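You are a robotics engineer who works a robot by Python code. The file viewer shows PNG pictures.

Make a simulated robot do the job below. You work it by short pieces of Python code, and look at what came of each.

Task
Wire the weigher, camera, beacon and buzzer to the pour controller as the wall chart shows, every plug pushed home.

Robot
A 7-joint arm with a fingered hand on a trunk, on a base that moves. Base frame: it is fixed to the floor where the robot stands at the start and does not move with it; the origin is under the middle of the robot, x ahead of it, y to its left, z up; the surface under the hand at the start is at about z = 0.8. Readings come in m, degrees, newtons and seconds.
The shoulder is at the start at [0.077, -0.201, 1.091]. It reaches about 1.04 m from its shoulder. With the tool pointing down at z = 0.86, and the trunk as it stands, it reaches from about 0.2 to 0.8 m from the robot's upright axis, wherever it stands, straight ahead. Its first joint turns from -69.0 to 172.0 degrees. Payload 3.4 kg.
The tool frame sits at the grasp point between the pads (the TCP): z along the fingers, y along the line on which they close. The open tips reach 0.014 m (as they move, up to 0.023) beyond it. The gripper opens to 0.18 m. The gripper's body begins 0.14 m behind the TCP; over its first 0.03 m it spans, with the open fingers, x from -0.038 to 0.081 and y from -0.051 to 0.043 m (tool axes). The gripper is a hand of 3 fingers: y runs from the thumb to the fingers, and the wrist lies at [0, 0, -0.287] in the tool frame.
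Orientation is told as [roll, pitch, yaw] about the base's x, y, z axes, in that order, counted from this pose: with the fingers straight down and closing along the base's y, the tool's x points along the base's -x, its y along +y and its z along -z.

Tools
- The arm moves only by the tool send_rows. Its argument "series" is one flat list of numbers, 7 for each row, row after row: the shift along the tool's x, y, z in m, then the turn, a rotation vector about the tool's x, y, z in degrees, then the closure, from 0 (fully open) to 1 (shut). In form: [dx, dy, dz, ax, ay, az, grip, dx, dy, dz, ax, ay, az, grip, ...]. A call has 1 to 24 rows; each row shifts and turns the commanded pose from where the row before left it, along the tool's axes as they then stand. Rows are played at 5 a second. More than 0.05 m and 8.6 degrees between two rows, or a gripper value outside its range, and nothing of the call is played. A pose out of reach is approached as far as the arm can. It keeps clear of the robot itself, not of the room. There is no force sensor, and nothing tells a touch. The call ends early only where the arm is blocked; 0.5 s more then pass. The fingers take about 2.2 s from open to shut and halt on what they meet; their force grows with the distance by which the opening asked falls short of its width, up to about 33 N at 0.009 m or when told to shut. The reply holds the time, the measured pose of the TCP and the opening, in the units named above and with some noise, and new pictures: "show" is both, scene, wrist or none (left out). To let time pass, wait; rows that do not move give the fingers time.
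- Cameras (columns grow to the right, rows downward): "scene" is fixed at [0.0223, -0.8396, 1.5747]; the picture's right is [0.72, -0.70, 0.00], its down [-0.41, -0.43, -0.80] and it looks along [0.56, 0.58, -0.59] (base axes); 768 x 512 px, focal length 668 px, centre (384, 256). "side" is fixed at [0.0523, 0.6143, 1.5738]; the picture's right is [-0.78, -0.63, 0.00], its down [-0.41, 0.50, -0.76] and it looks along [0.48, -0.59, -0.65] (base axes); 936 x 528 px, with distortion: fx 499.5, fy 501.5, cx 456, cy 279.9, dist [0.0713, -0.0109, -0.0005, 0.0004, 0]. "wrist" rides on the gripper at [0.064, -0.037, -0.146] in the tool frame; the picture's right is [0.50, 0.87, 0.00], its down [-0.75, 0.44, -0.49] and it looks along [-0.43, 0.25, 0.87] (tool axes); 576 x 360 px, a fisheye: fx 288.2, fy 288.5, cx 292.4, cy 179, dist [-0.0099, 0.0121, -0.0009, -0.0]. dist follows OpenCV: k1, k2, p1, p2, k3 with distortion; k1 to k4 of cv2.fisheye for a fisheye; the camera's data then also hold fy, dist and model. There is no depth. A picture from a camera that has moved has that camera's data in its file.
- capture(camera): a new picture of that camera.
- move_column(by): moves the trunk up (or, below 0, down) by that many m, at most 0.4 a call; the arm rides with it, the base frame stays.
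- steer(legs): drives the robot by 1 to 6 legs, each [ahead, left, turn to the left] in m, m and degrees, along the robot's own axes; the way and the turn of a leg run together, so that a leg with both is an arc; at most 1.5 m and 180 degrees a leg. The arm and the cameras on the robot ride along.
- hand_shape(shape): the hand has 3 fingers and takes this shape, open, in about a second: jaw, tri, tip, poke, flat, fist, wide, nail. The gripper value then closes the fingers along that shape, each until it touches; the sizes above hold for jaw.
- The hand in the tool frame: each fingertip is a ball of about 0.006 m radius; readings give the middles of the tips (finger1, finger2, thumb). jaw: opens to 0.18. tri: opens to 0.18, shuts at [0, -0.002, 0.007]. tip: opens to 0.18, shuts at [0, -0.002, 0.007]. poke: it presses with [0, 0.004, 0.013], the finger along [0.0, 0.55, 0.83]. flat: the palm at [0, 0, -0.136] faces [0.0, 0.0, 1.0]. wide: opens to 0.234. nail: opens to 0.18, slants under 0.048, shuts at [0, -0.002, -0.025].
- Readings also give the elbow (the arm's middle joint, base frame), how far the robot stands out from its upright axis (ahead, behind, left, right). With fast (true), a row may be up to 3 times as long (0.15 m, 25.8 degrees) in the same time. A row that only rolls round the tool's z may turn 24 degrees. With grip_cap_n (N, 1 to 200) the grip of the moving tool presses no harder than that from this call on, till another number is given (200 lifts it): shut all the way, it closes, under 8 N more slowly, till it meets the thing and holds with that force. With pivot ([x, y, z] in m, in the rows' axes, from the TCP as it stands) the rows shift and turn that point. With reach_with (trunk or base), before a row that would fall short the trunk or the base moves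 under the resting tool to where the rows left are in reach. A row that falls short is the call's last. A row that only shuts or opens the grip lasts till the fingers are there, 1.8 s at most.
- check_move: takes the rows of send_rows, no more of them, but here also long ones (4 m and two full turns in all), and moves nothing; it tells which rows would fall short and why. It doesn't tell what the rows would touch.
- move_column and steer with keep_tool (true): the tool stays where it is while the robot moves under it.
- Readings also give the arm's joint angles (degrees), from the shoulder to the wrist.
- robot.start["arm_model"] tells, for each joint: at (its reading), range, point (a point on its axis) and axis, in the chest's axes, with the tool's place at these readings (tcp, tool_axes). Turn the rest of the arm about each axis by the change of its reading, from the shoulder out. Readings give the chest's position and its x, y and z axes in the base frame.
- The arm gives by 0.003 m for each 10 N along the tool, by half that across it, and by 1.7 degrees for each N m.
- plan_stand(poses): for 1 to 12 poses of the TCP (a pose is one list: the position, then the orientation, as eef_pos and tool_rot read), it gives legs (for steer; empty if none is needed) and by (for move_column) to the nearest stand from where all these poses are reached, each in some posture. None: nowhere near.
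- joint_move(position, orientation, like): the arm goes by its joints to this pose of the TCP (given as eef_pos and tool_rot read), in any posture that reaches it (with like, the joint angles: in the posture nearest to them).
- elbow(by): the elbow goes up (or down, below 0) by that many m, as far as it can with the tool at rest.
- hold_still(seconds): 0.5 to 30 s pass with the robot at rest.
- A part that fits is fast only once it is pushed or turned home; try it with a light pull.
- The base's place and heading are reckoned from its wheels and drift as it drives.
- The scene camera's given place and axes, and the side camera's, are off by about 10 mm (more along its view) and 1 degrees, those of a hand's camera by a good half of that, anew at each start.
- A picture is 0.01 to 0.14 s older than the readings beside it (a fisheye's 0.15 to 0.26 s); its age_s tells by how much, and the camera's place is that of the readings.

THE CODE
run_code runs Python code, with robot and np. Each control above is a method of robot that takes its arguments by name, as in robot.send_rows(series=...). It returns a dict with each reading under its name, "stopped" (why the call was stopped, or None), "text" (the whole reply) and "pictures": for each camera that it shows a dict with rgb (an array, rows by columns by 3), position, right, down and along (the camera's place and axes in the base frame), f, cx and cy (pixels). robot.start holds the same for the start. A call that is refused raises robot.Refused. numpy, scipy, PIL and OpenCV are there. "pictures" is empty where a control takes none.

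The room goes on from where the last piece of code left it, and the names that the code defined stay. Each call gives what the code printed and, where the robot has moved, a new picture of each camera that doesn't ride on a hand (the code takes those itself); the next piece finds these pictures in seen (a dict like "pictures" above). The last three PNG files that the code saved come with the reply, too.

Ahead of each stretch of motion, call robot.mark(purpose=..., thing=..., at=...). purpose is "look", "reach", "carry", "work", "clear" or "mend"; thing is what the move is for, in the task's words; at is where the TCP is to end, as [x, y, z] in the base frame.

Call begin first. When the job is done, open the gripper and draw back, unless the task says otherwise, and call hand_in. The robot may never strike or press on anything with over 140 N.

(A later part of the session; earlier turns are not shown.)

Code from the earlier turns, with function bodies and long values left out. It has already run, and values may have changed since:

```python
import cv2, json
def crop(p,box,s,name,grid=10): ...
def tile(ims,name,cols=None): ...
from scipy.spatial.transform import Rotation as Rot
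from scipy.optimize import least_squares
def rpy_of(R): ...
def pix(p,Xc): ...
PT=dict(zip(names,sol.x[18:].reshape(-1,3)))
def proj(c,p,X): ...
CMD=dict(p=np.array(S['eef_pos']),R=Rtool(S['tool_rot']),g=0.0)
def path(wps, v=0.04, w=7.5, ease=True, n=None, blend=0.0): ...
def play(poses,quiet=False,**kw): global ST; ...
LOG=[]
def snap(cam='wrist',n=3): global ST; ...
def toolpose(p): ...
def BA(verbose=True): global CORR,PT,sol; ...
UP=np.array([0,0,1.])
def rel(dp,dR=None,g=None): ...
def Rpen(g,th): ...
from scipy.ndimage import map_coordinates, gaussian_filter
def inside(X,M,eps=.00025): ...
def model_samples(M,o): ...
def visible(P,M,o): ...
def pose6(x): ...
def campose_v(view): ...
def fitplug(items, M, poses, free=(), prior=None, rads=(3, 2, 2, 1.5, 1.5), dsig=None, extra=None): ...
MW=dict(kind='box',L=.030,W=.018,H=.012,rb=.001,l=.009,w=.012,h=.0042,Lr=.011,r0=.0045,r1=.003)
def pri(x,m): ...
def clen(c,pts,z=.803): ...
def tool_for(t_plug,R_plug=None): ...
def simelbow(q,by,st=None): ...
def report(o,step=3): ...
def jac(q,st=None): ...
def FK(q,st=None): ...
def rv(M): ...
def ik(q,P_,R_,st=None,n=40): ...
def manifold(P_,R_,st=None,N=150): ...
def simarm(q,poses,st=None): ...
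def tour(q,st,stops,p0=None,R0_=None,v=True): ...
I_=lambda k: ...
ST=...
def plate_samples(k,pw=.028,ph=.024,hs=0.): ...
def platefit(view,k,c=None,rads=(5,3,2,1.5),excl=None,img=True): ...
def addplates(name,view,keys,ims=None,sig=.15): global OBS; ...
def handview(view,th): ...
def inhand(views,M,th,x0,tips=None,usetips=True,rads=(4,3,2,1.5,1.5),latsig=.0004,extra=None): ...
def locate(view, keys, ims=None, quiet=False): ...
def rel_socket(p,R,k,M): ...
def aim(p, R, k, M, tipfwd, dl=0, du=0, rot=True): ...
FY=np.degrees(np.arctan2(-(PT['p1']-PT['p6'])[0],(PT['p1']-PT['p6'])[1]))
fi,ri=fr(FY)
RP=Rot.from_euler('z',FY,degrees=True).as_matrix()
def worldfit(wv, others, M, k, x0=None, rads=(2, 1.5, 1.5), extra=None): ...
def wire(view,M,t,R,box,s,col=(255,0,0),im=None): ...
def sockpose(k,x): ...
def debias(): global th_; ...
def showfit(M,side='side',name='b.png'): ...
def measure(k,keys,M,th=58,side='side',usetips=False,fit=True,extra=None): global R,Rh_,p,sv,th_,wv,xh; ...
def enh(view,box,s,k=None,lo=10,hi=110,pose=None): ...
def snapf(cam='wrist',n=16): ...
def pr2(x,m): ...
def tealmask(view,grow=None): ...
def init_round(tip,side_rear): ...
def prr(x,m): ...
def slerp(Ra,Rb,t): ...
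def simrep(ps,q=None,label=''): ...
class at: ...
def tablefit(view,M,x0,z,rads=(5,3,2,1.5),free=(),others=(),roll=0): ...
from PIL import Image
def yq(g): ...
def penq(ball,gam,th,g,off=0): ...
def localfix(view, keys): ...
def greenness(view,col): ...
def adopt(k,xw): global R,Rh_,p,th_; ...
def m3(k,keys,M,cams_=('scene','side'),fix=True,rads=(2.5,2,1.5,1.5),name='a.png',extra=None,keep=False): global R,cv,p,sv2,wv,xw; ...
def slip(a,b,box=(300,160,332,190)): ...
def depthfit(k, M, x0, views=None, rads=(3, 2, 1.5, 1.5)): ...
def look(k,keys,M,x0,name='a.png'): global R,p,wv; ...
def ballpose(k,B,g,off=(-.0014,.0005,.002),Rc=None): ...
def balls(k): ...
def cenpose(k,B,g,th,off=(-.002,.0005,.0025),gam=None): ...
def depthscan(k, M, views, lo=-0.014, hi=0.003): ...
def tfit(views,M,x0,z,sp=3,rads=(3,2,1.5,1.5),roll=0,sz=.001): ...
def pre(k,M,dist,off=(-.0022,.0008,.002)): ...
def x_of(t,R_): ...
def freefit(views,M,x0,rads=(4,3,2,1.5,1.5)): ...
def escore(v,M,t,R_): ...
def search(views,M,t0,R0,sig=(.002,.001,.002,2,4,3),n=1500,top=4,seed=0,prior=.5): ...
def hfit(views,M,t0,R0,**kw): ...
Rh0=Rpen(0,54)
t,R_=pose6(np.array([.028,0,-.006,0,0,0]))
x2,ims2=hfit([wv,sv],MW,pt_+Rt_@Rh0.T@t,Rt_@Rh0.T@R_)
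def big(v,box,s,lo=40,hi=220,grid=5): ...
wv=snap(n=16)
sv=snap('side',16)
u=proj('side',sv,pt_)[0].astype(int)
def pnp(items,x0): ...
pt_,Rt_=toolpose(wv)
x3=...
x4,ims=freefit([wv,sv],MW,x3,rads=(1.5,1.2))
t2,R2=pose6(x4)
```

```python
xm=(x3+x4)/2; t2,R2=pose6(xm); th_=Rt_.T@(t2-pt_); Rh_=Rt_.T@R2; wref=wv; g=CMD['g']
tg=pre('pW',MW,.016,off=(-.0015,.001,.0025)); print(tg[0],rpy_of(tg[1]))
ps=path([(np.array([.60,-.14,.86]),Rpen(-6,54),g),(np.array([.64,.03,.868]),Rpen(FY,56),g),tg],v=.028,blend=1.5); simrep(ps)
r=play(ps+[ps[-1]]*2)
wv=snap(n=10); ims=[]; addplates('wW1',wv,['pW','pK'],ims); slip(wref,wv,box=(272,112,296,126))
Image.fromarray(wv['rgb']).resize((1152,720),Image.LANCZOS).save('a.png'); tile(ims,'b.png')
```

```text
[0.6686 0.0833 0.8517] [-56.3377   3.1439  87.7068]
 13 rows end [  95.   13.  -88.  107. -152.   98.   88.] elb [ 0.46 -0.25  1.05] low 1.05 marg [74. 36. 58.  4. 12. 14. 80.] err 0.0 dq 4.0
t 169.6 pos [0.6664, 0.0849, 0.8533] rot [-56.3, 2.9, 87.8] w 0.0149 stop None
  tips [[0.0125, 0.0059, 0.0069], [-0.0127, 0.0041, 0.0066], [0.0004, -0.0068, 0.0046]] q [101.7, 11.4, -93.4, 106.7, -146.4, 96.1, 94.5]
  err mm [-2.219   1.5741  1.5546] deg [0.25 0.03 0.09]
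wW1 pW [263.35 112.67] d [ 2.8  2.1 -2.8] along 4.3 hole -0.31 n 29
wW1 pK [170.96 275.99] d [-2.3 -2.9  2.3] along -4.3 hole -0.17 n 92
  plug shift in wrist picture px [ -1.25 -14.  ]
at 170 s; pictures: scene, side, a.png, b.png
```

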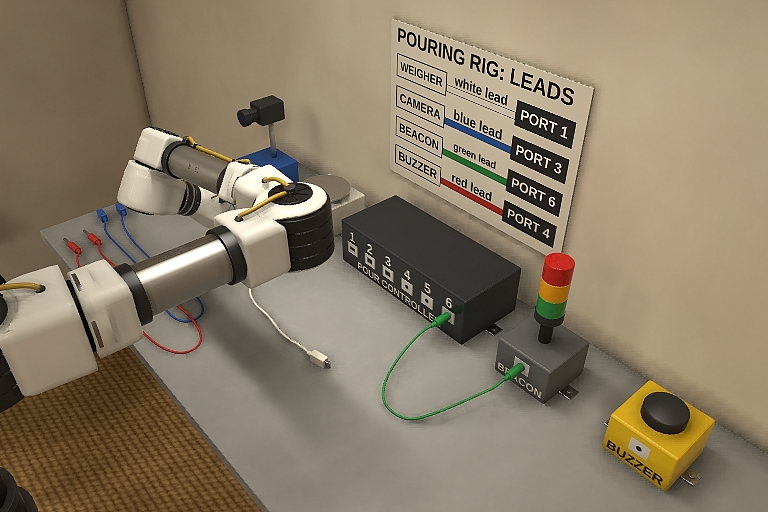

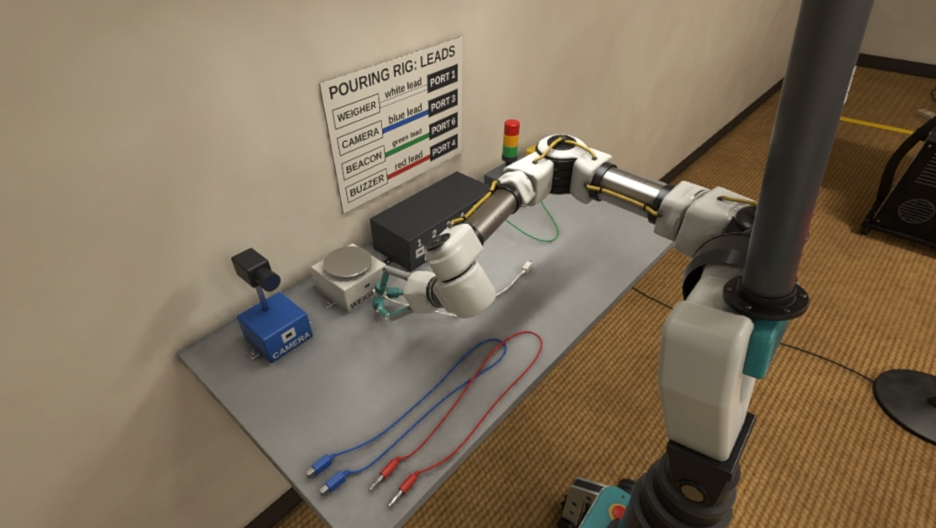

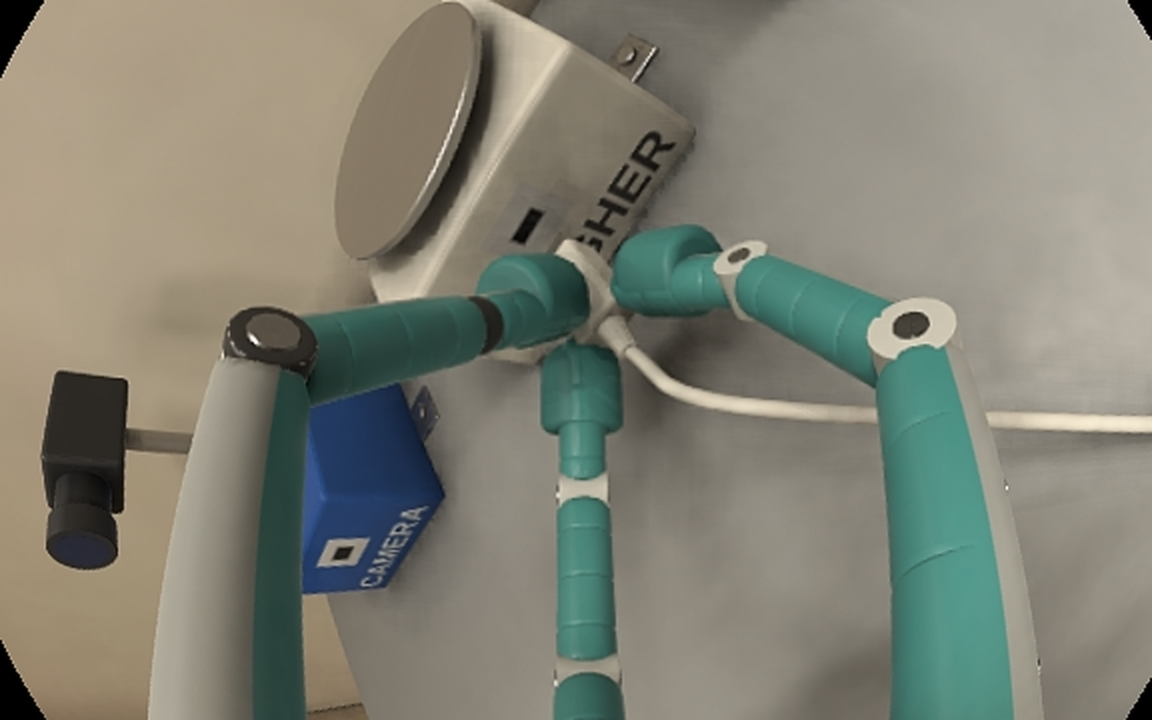

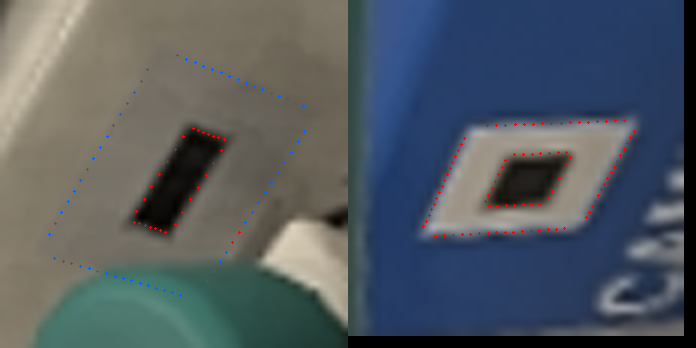

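```python
old={k:PT[k].copy() for k in PT}; BA(False); print({k:((PT[k]-old[k])*1e3).round(1) for k in ('pW','pK','p1')})
wv=snap(n=16); sv=snap('side',16); p,R=locate(wv,['pW','pK']); print('true-cmd',RP.T@(p-CMD['p'])*1e3); rel_socket(p,R,'pW',MW)
u=proj('side',sv,PT['pW']-.025*fi)[0].astype(int)
b1=np.array([245,100,325,180]); b2=np.array([u[0]-20,u[1]-20,u[0]+20,u[1]+20])
tile([wire(wv,MW,p+R@th_,R@Rh_,b1,12,im=big(wv,b1,12,30,200)),wire(sv,MW,p+R@th_,R@Rh_,b2,24,im=big(sv,b2,24,30,220))],'a.png')
```

```text
{'pW': array([-0. ,  0.8, -0.4]), 'pK': array([0.3, 0.8, 0. ]), 'p1': array([ 0. ,  0.4, -0.2])}
  plate pW [ 2.6  1.3 -2.2] 29
  plate pK [-2.8 -3.6  2.1] 92
true-cmd [-1.8549  0.5874  1.9421]
  tip in socket frame (fwd,left,up) mm [-16.28  -1.18  -0.16] yaw,pitch,roll [-0.   0.   0.2]
at 170 s; pictures: a.png
```

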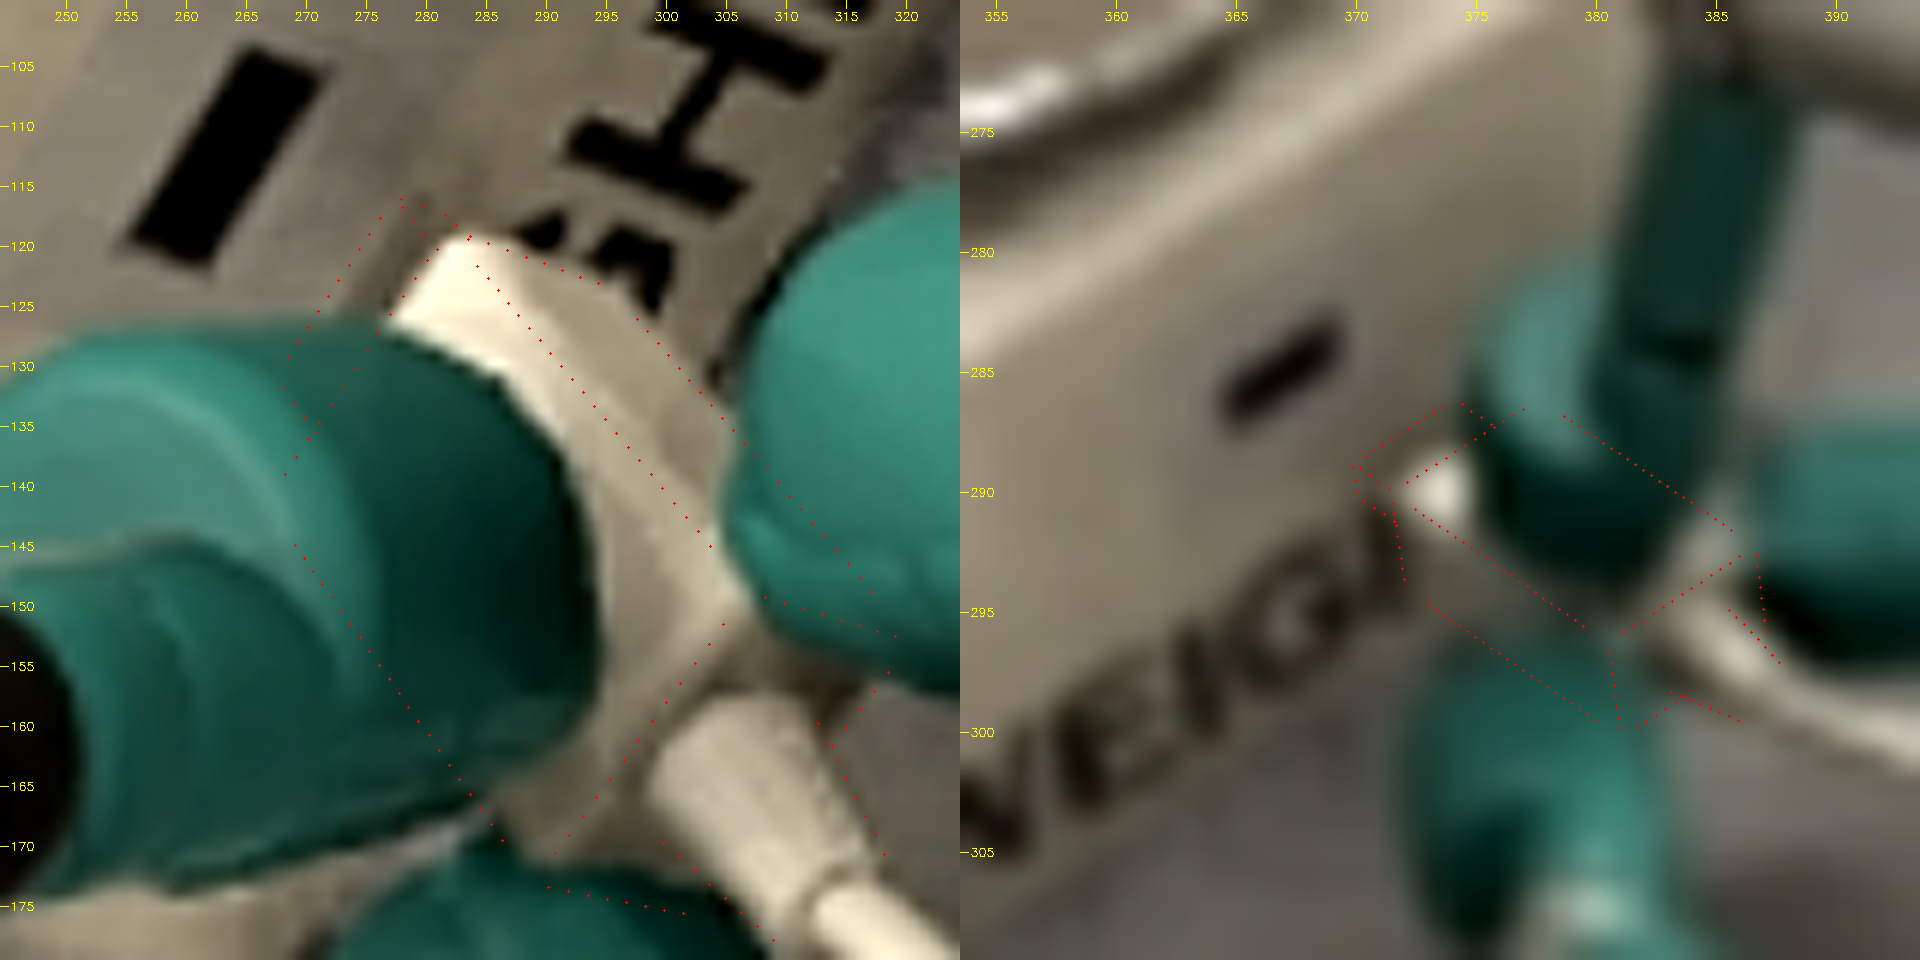

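```python
localfix(sv,['pW']); 
xw,ims=worldfit(wv,[sv],MW,'pW',rads=(2,1.5,1.2)); xw1,ims1=worldfit(wv,[],MW,'pW',rads=(2,1.5,1.2)); tile(ims+ims1,'a.png')
t,R_=sockpose('pW',xw); print(((np.array(ST['fingertips'])@R.T+p-t)@R_*1e3).round(1).tolist())
```

```text
side pW [0.07 0.03] 28
  body front [-25.81  -1.92  -0.18] tip [-16.87  -1.71  -1.16] ypr [1.4 6.3 3.7] sd [0.45 0.2  0.46] [0.6 0.9 1.2]
  body front [-20.27  -0.27  -4.15] tip [-11.31  -0.85  -3.61] ypr [-3.7 -3.4  1.9] sd [1.84 0.66 1.66] [0.7 1.3 1.6]
[[-26.3, -10.1, -3.9], [-25.6, 15.2, -5.1], [-22.4, 3.3, 6.9]]
at 170 s; pictures: a.png
```

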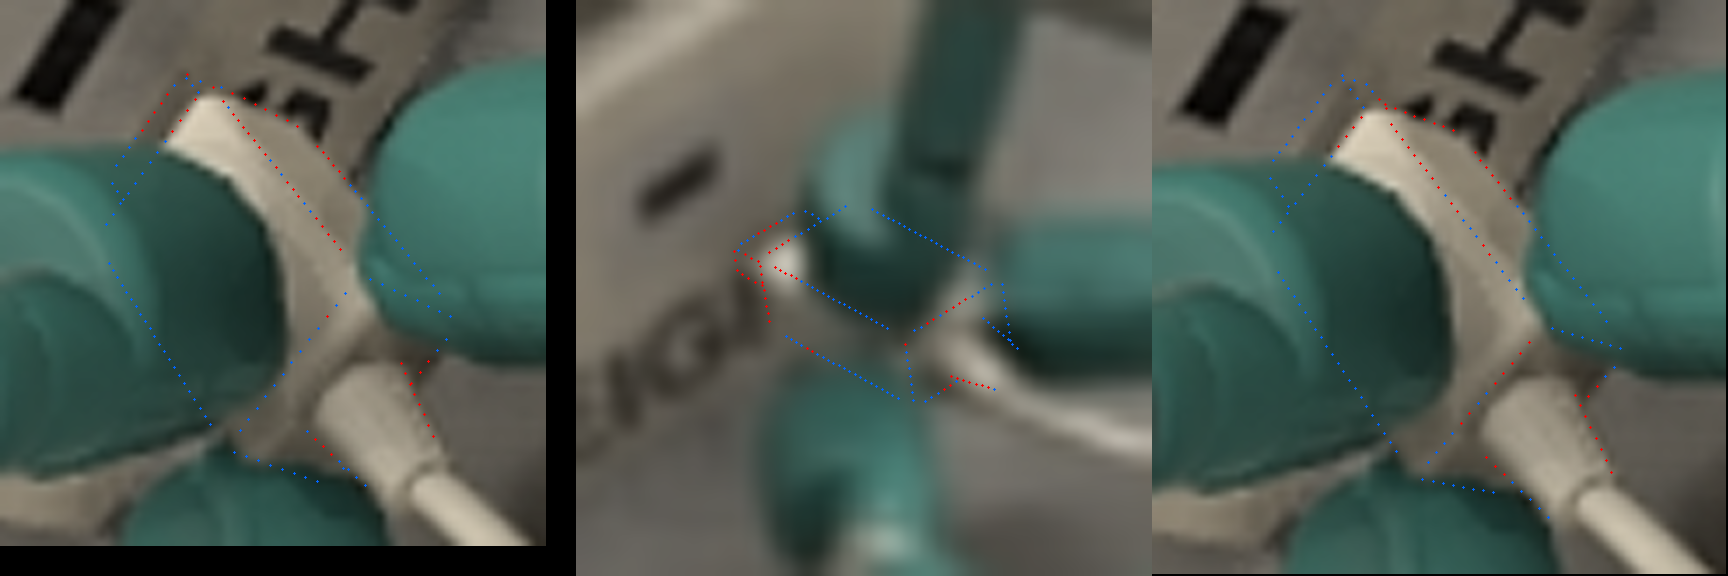

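```python
cand=[v for v in LOG if v['cam']=='wrist' and v['id']>LOG[-1]['id']-45]
print([(v['id'],toolpose(v)[0].round(3).tolist()) for v in cand])
```

```text
[(149, [0.684, -0.332, 0.86]), (152, [0.649, -0.331, 0.852]), (156, [0.65, -0.332, 0.852]), (160, [0.647, -0.331, 0.852]), (164, [0.644, -0.332, 0.851]), (170, [0.548, -0.201, 0.838]), (173, [0.544, -0.194, 0.818]), (174, [0.541, -0.193, 0.815]), (176, [0.549, -0.188, 0.834]), (178, [0.558, -0.189, 0.82]), (180, [0.554, -0.188, 0.815]), (182, [0.554, -0.188, 0.815]), (184, [0.564, -0.19, 0.817]), (186, [0.576, -0.181, 0.834]), (188, [0.576, -0.181, 0.834]), (190, [0.667, 0.084, 0.854]), (191, [0.667, 0.084, 0.854])]
at 170 s; pictures: none, as the robot has not moved
```

```python
def boost(v,k=2.5):
    u=dict(v); u['fl']=np.sqrt(v['rgb'].astype(float)+5)*12*k; return u
refs=[(170,[.5784,-.2005,.8059,-9.9,0,0]),(173,[.579,-.2004,.8061,-10.8,0,0]),(178,[.5882,-.193,.8073,-9.3,0,0]),(184,[.5915,-.195,.808,-7.9,0,0])]
def pr(x,m): return np.concatenate([[x[6*i+4]/.4,x[6*i+5]/.4,(x[6*i+2]-refs[i][1][2])/.001] for i in range(4)])
P,M2,sd,ims=fitplug([(boost(LOG[i]),j) for j,(i,x) in enumerate(refs)],MW,[np.array(x) for i,x in refs],free=('L','W','H','rb','r0','r1','l','w','h'),prior=pr,rads=(3,2,1.5,1.2))
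print(P.round(4),{k:round(v*1e3,2) for k,v in M2.items() if k!='kind'}); tile([cv2.resize(i,(480,480)) for i in ims],'a.png',4)
```

```text
[[  0.5791  -0.2003   0.8055  -9.983   -0.0079  -0.0979]
 [  0.579   -0.2007   0.8065 -11.2097  -0.0245   0.3855]
 [  0.588   -0.1934   0.8082  -9.451   -0.0792  -0.082 ]
 [  0.5932  -0.1948   0.8071  -8.4824  -0.0345  -0.0873]] {'L': np.float64(30.26), 'W': np.float64(17.8), 'H': np.float64(11.46), 'rb': np.float64(0.5), 'l': np.float64(7.97), 'w': np.float64(11.86), 'h': np.float64(4.64), 'Lr': 10.0, 'r0': np.float64(4.3), 'r1': np.float64(2.95)}
at 170 s; pictures: a.png
```

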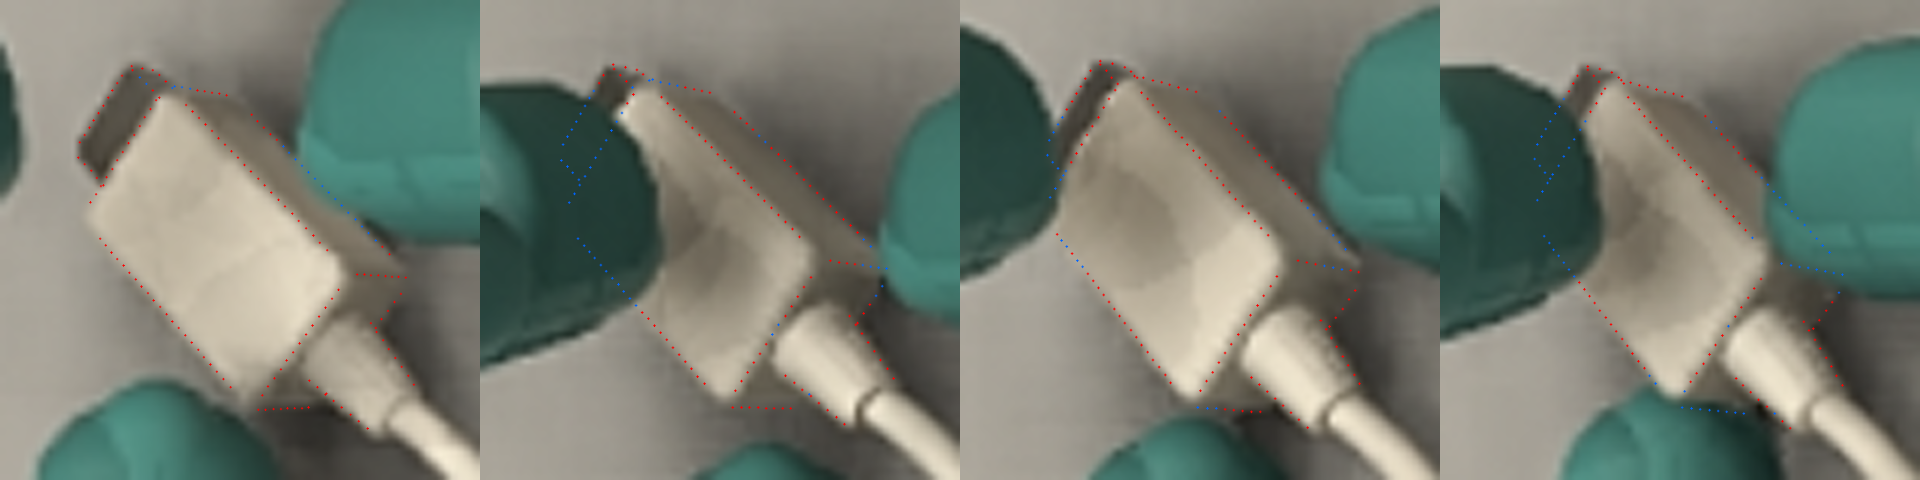

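```python
MW2=dict(M2); MW2['rb']=.00051; MW2['l']=.008
x_r=np.r_[RP.T@(p+R@th_-PT['pW']),0,0,0]
tps=(np.array(ST['fingertips'])@R.T+p-PT['pW'])@RP
def sym(x): t,R_=pose6(x); q=(tps-t)@R_; return np.r_[(q[0,1]+q[1,1])/2/.001]
wb=boost(wv); sb=boost(sv,1.5)
xw,ims=worldfit(wb,[sb],MW2,'pW',x0=x_r.copy(),rads=(2,1.5,1.2)); xw1,ims1=worldfit(wb,[],MW2,'pW',x0=x_r.copy(),rads=(2,1.5,1.2)); xw2,ims2=worldfit(wb,[],MW2,'pW',x0=x_r.copy(),rads=(2,1.5,1.2),extra=sym); tile(ims+ims1,'a.png')
for x in (xw,xw1,xw2): t,R_=pose6(x); print(((tps-t)@R_*1e3).round(1).tolist())
v8=boost(LOG[188]); v8.pop('rpose',None); pt8,Rt8=toolpose(v8); x8,ims=freefit([v8],MW2,x_of(pt8+Rt8@th_,Rt8@Rh_),rads=(2,1.5,1.2)); t8,R8=pose6(x8)
print('188 as if here',RP.T@(p+R@Rt8.T@(t8-pt8)-PT['pW'])*1e3,Rot.from_matrix(RP.T@R@Rt8.T@R8).as_euler('ZYX',degrees=True))
```

```text
body front [-26.22  -2.25   0.58] tip [-18.22  -2.35   0.31] ypr [-0.7  1.9  3.4] sd [0.33 0.16 0.33] [0.4 0.4 0.9]
  body front [-20.19  -0.13  -5.07] tip [-12.2   -0.52  -4.84] ypr [-2.7 -1.6  2.3] sd [1.47 0.53 1.37] [0.6 0.8 0.9]
  body front [-21.32  -0.49  -4.06] tip [-13.32  -0.82  -3.89] ypr [-2.4 -1.2  2.5] sd [1.29 0.47 1.2 ] [0.5 0.7 0.9]
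[[-25.8, -10.6, -2.6], [-26.0, 14.6, -3.7], [-21.5, 2.9, 7.9]]
[[-31.3, -13.6, 4.7], [-32.4, 11.7, 4.1], [-26.8, -0.1, 15.2]]
[[-30.3, -13.0, 3.4], [-31.3, 12.2, 2.7], [-25.8, 0.5, 14.0]]
  plug [  0.6079  -0.1859   0.8241 -10.0398   0.5454   0.0591] sd [1.72 0.45 1.59] [0.7 0.8 1. ]
188 as if here [-22.1066  -0.0144  -2.5964] [-1.172  -1.9787 -2.5483]
at 170 s; pictures: a.png
```

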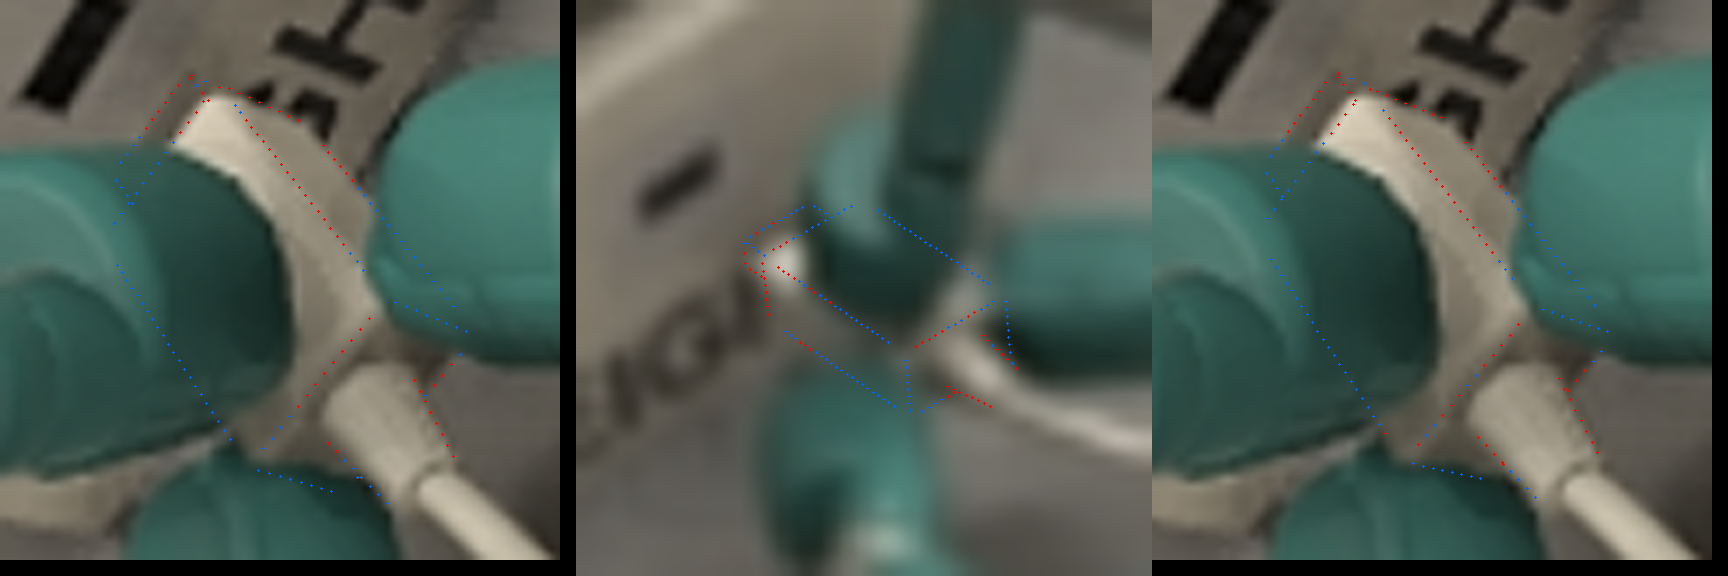

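```python
MW2['l']=.0085
adopt('pW',np.array([-.025,-.0018,-.0005,-1.2,.8,2.5]))
tg=aim(p,R,'pW',MW2,-.003); print((tg[0]-CMD['p'])*1e3,rpy_of(tg[1]))
ps=path([tg],v=.005); r=play(ps+[ps[-1]]*2)
def peek(k,keys,M,name='a.png',side='side',lo=20,hi=200):
    global wv,sv,p,R
    wv=snap(n=12); sv=snap(side,12); p,R=locate(wv,keys,quiet=True); print('  true-cmd',(RP.T@(p-CMD['p'])*1e3).round(1),'read-cmd',(RP.T@(toolpose(wv)[0]-CMD['p'])*1e3).round(1)); rel_socket(p,R,k,M)
    u=proj(side,sv,PT[k]-.015*fi)[0].astype(int); o,Rc=wv['rpose']; w_=pix(wv,(PT[k]-o)@Rc)[0].astype(int)
    b1=np.array([w_[0]-25,w_[1]-22,w_[0]+55,w_[1]+58]); b2=np.array([u[0]-18,u[1]-18,u[0]+22,u[1]+22])
    tile([wire(wv,M,p+R@th_,R@Rh_,b1,12,im=big(wv,b1,12,lo,hi)),wire(sv,M,p+R@th_,R@Rh_,b2,24,im=big(sv,b2,24,lo,hi))],name)
peek('pW',['pK'],MW2)
```

```text
[13.4336  0.5589  0.0013] [-57.0218   5.6785  88.8716]
t 171.1 pos [0.6822, 0.0849, 0.854] rot [-56.7, 5.9, 88.7] w 0.0148 stop None
  tips [[0.0138, 0.0057, 0.0067], [-0.0127, 0.0041, 0.0066], [0.0004, -0.0068, 0.0046]] q [102.2, 10.7, -94.3, 104.0, -146.5, 94.8, 91.1]
  err mm [0.1474 1.0152 2.2533] deg [-0.21  0.32 -0.2 ]
  true-cmd [-0.3  1.1  2.9] read-cmd [-0.6  0.8  2.1]
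  tip in socket frame (fwd,left,up) mm [-1.45  0.31  0.79] yaw,pitch,roll [-0.2  0.2 -0.3]
at 171 s; pictures: scene, side, a.png
```

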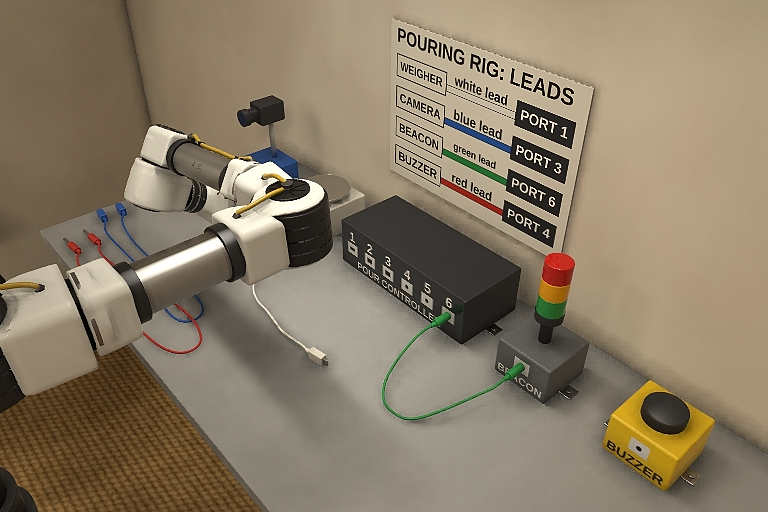

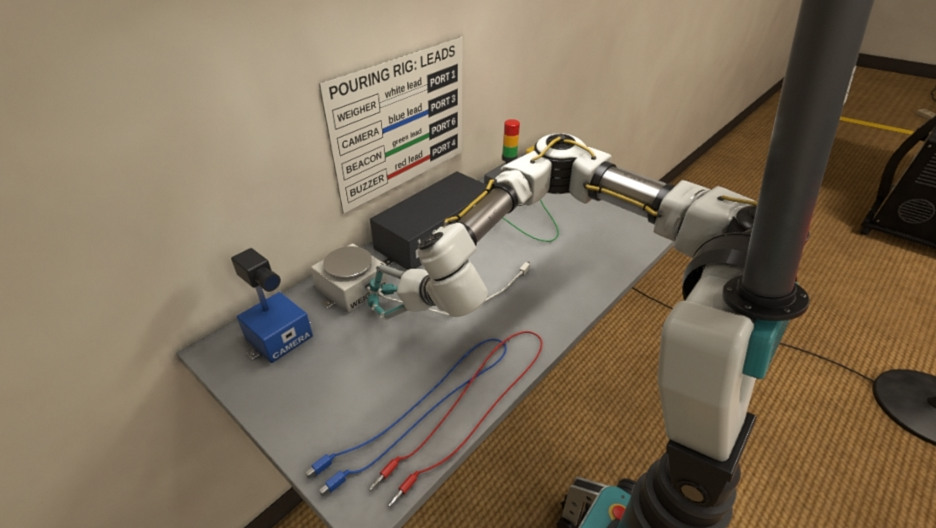

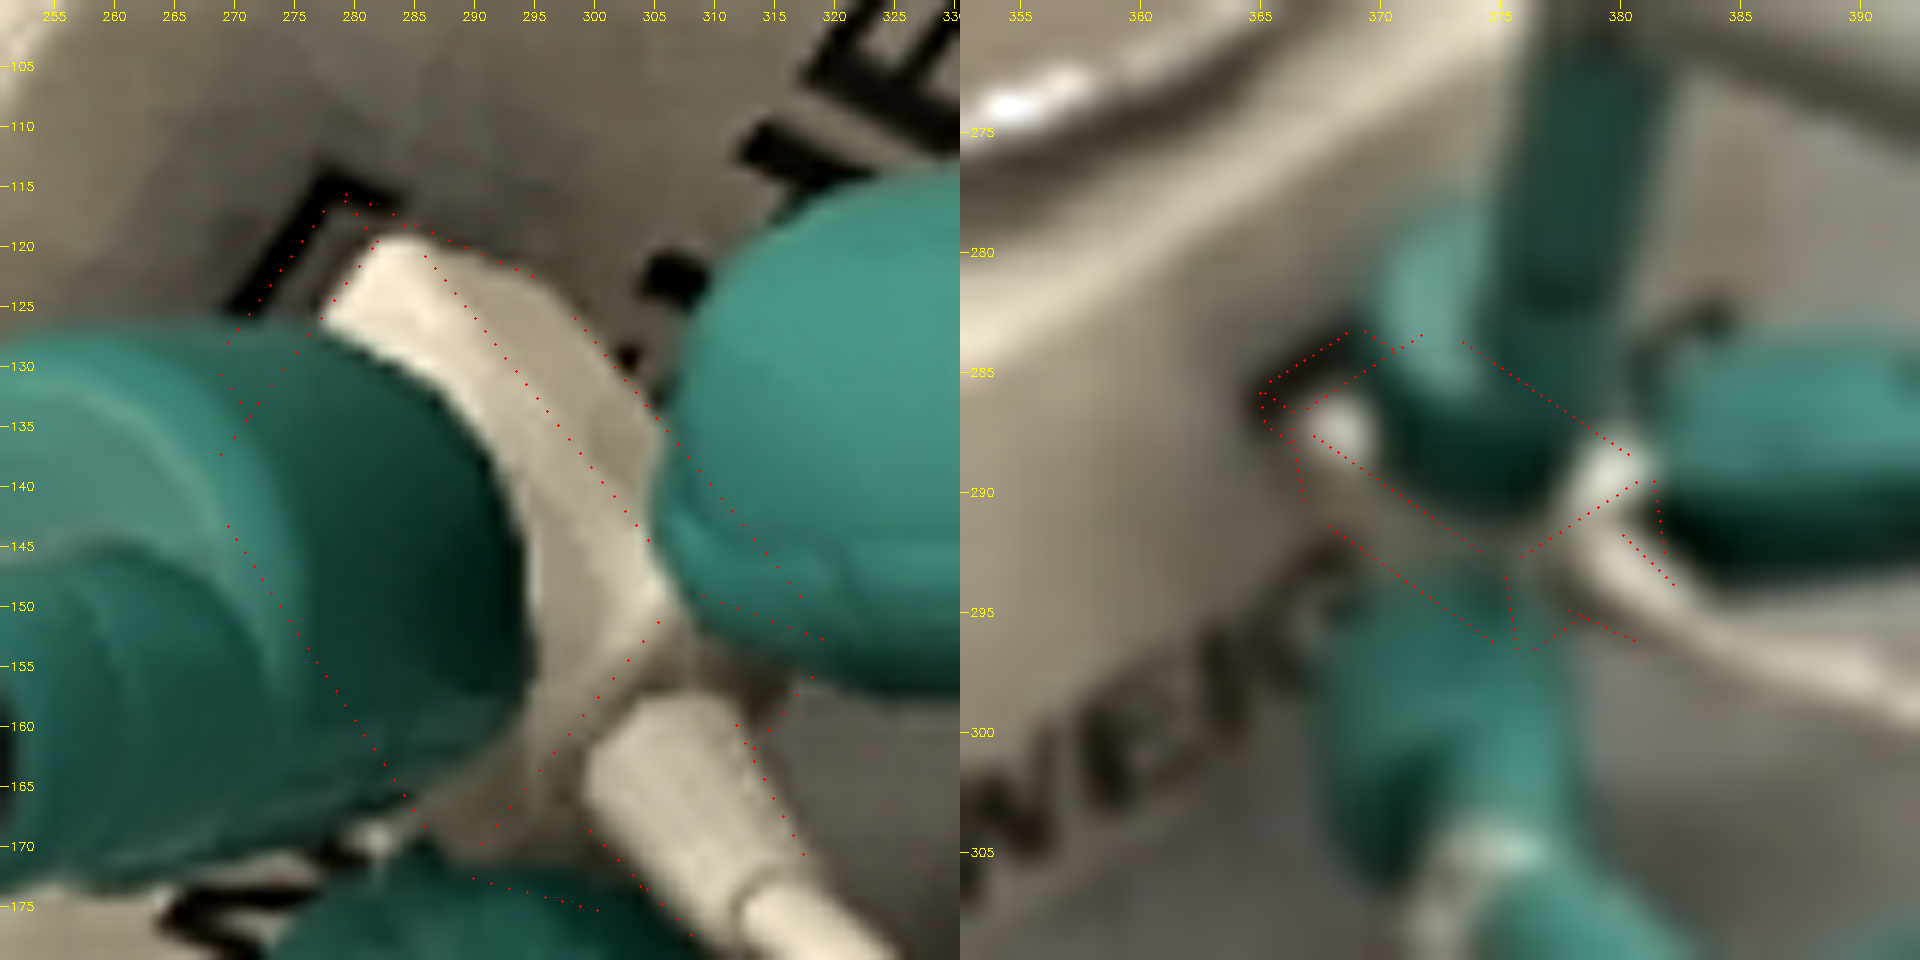

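```python
robot.mark(purpose='work',thing='white lead plug into the weigher',at=[float(x) for x in CMD['p']+.012*fi])
ps=path([rel(.002*fi+.0004*ri-.0004*UP),rel(.0065*fi+.0004*ri-.0004*UP)],v=.0015,ease=False); r=play(ps+[ps[-1]]*1)
peek('pW',['pK'],MW2)
```

```text
t 172.9 pos [0.6855, 0.0838, 0.8534] rot [-56.6, 5.8, 88.7] w 0.0155 stop None
  tips [[0.0138, 0.0057, 0.0067], [-0.0127, 0.0041, 0.0066], [-0.0004, -0.0073, 0.0042]] q [102.2, 10.9, -94.1, 103.2, -146.4, 94.1, 90.4]
  err mm [-3.0119  0.744   2.0533] deg [-0.11  0.42 -0.21]
  true-cmd [-2.4  1.1  3.1] read-cmd [-3.2  1.2  2.4]
  tip in socket frame (fwd,left,up) mm [ 2.93 -0.09  0.61] yaw,pitch,roll [-0.3  0.3 -0.3]
at 173 s; pictures: scene, side, a.png
```

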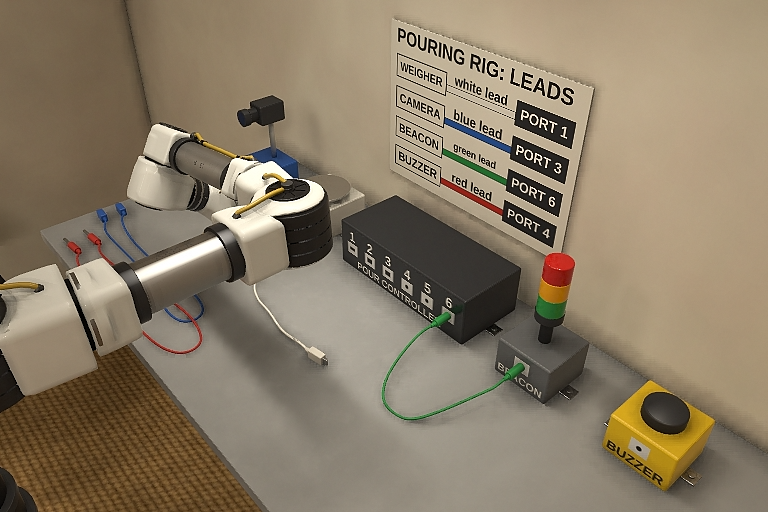

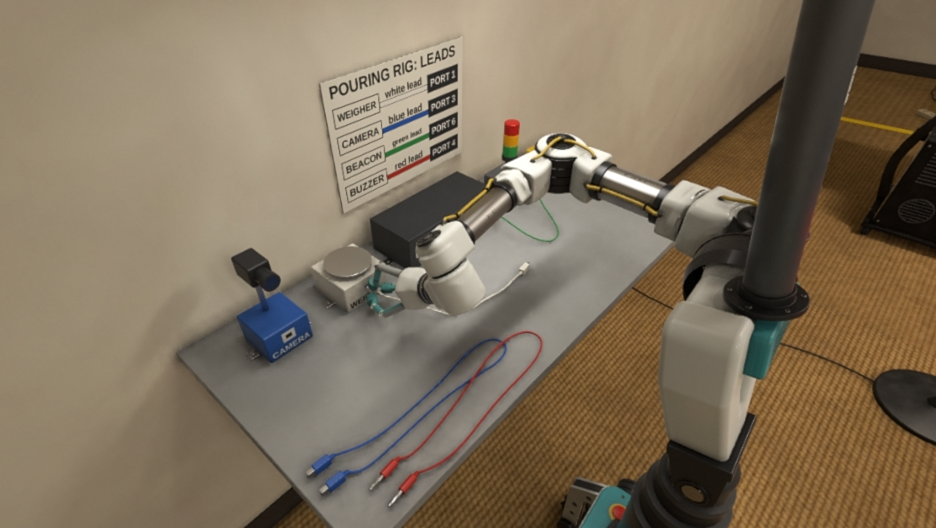

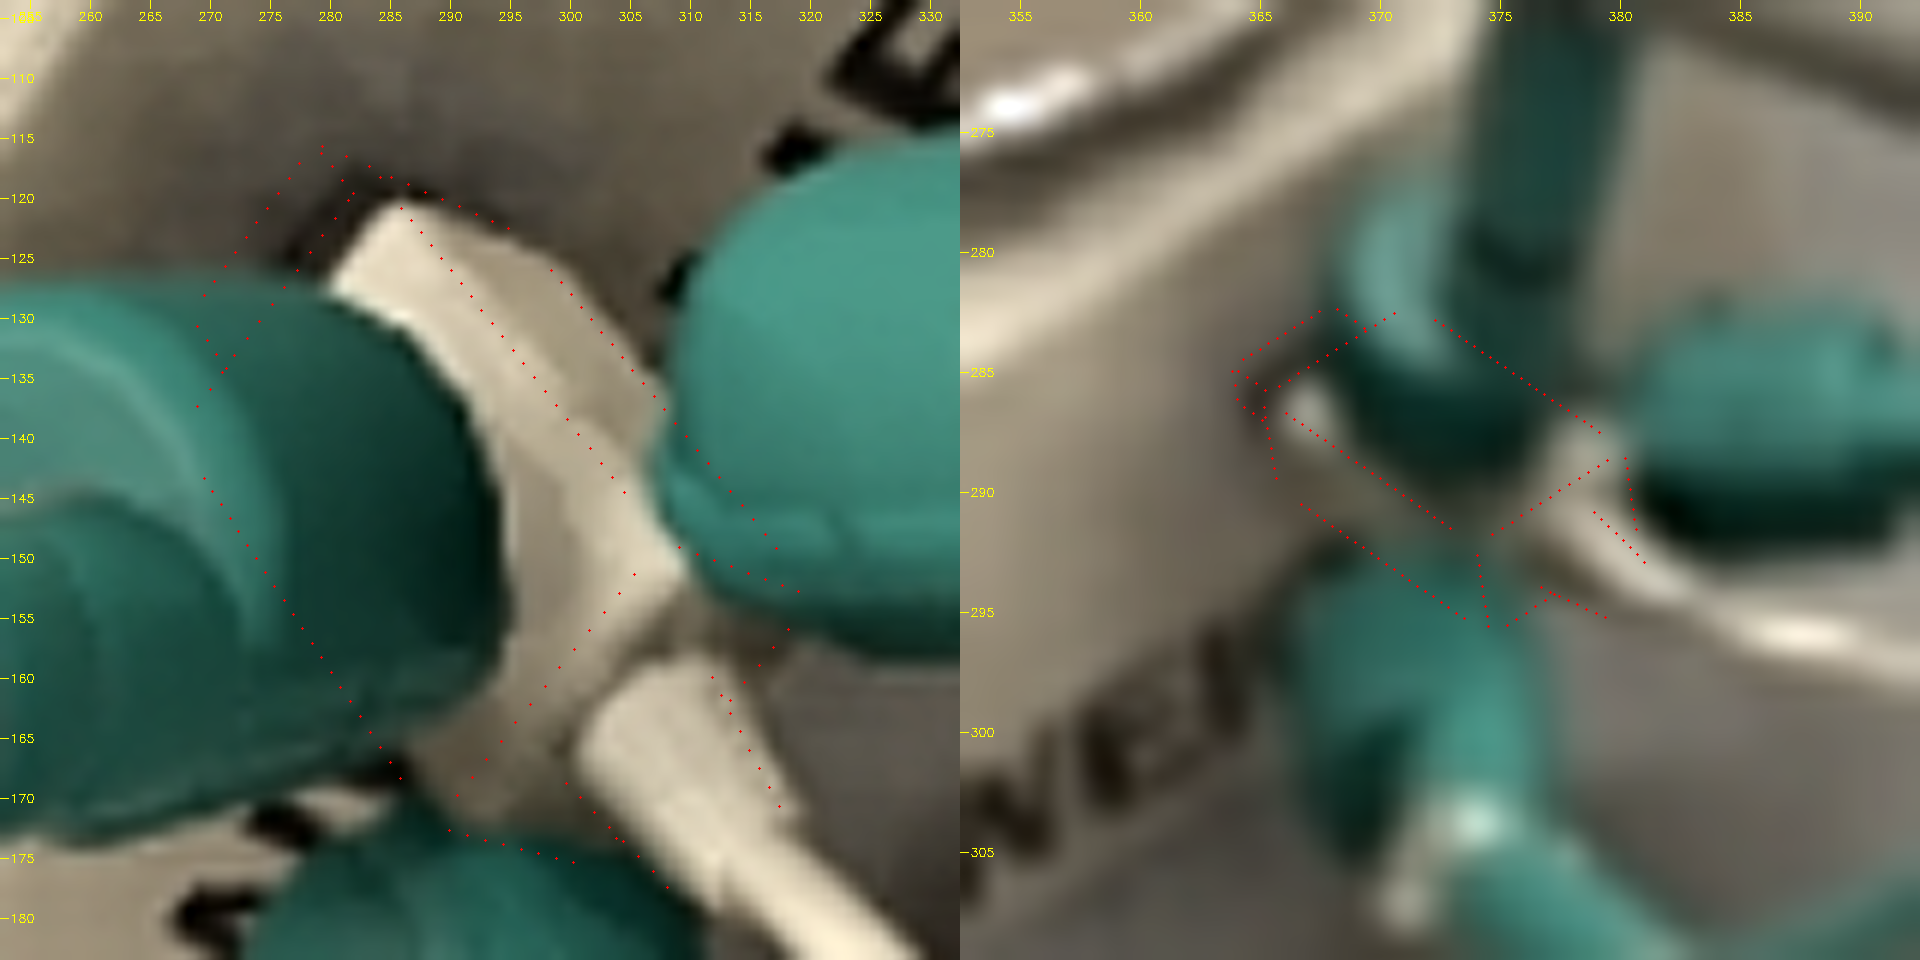

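```python
def slotpose(k,M,d0,views=(),name='a.png',sl=.0004,rads=(2.5,2,1.5,1.2),ang=(0,0,0)):
    # tongue tip held near the slot's middle, angles free
    M2=dict(M); M2['l']=max(.0005,-d0)
    def ex(x):
        t,R_=pose6(x); a=t+R_[:,0]*(-x[0]); return np.r_[a[1]/sl,a[2]/sl,(x[3]-ang[0])/3,(x[4]-ang[1])/3,(x[5]-ang[2])/2]
    x,ims=worldfit(boost(wv),[boost(v,1.5) for v in views],M2,k,x0=np.array([d0,0,0,*ang],float),rads=rads,extra=ex); t,R_=pose6(x)
    tps=(np.array(ST['fingertips'])@R.T+p-PT[k])@RP; print('  balls in plug frame',((tps-t)@R_*1e3).round(1).tolist())
    if name: tile(ims,name)
    return x
x=slotpose('pW',MW2,-.007); x=slotpose('pW',MW2,-.007,[sv])
```

```text
body front [-6.   -0.25 -0.53] tip [ 0.98 -0.55 -0.05] ypr [-2.5 -3.9  1.2] sd [0.45 0.17 0.37] [0.4 0.6 0.9]
  balls in plug frame [[-26.0, -13.2, 2.6], [-27.5, 13.2, 0.9], [-21.5, 2.7, 12.8]]
  body front [-10.72  -0.87   0.92] tip [-3.75 -0.73  0.28] ypr [1.2 5.3 0.9] sd [0.4  0.15 0.32] [0.3 0.5 0.8]
  balls in plug frame [[-21.9, -11.1, -2.7], [-21.6, 15.4, -4.4], [-18.2, 4.5, 8.2]]
at 173 s; pictures: a.png
```

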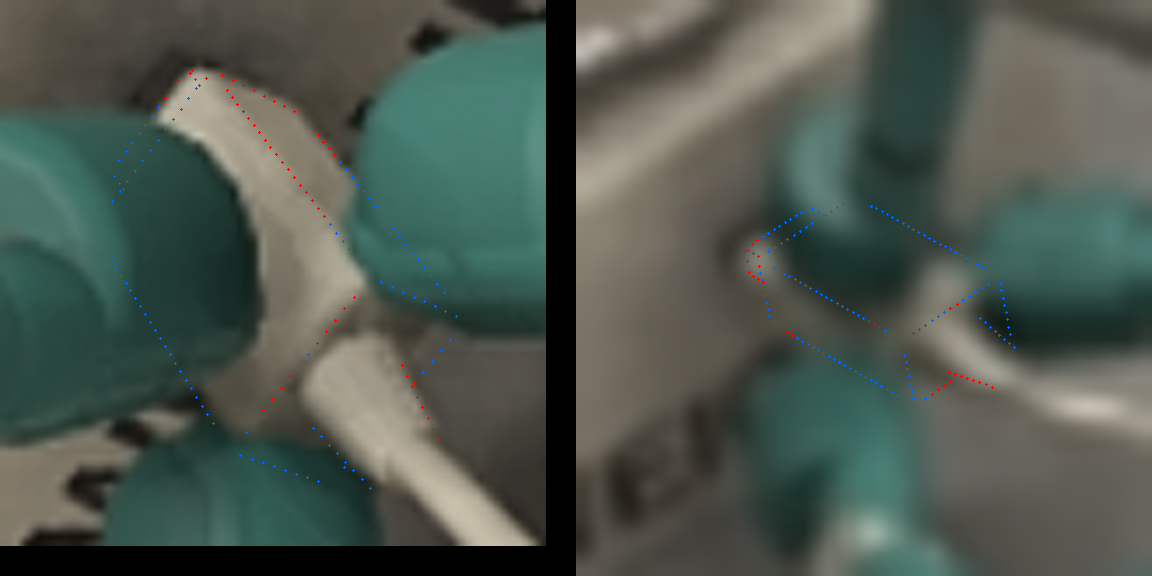

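```python
ps=[rel(.0004*ri+.0005*UP,g=.96),rel(.0007*ri+.001*UP,g=.96)]
with at(ps[-1]): ps+=path([rel(.006*fi+.0012*UP)],v=.002,ease=False)
r=play(ps+[ps[-1]],grip_cap_n=15)
peek('pW',['pK'],MW2,name='b.png'); x=slotpose('pW',MW2,-.005)
```

```text
t 174.9 pos [0.6889, 0.0848, 0.8577] rot [-56.5, 5.8, 88.8] w 0.0156 stop None
  tips [[0.0133, 0.0052, 0.0058], [-0.0117, 0.0039, 0.0056], [-0.0004, -0.0037, 0.0034]] q [102.3, 11.1, -93.9, 102.9, -146.2, 93.5, 90.0]
  err mm [-5.5525  2.8391  4.1533] deg [-0.11  0.52 -0.12]
  true-cmd [-5.6  2.3  2.6] read-cmd [-5.7  2.5  3. ]
  tip in socket frame (fwd,left,up) mm [5.67 0.54 2.21] yaw,pitch,roll [ 0.   0.5 -0.4]
  body front [-5.71  0.23  0.21] tip [-0.72  0.03  0.03] ypr [-2.4  2.1  1.3] sd [0.5  0.19 0.41] [0.4 0.6 0.9]
  balls in plug frame [[-24.2, -12.6, 1.8], [-25.8, 12.3, -0.2], [-22.8, 2.3, 8.8]]
at 175 s; pictures: scene, side, b.png, a.png
```

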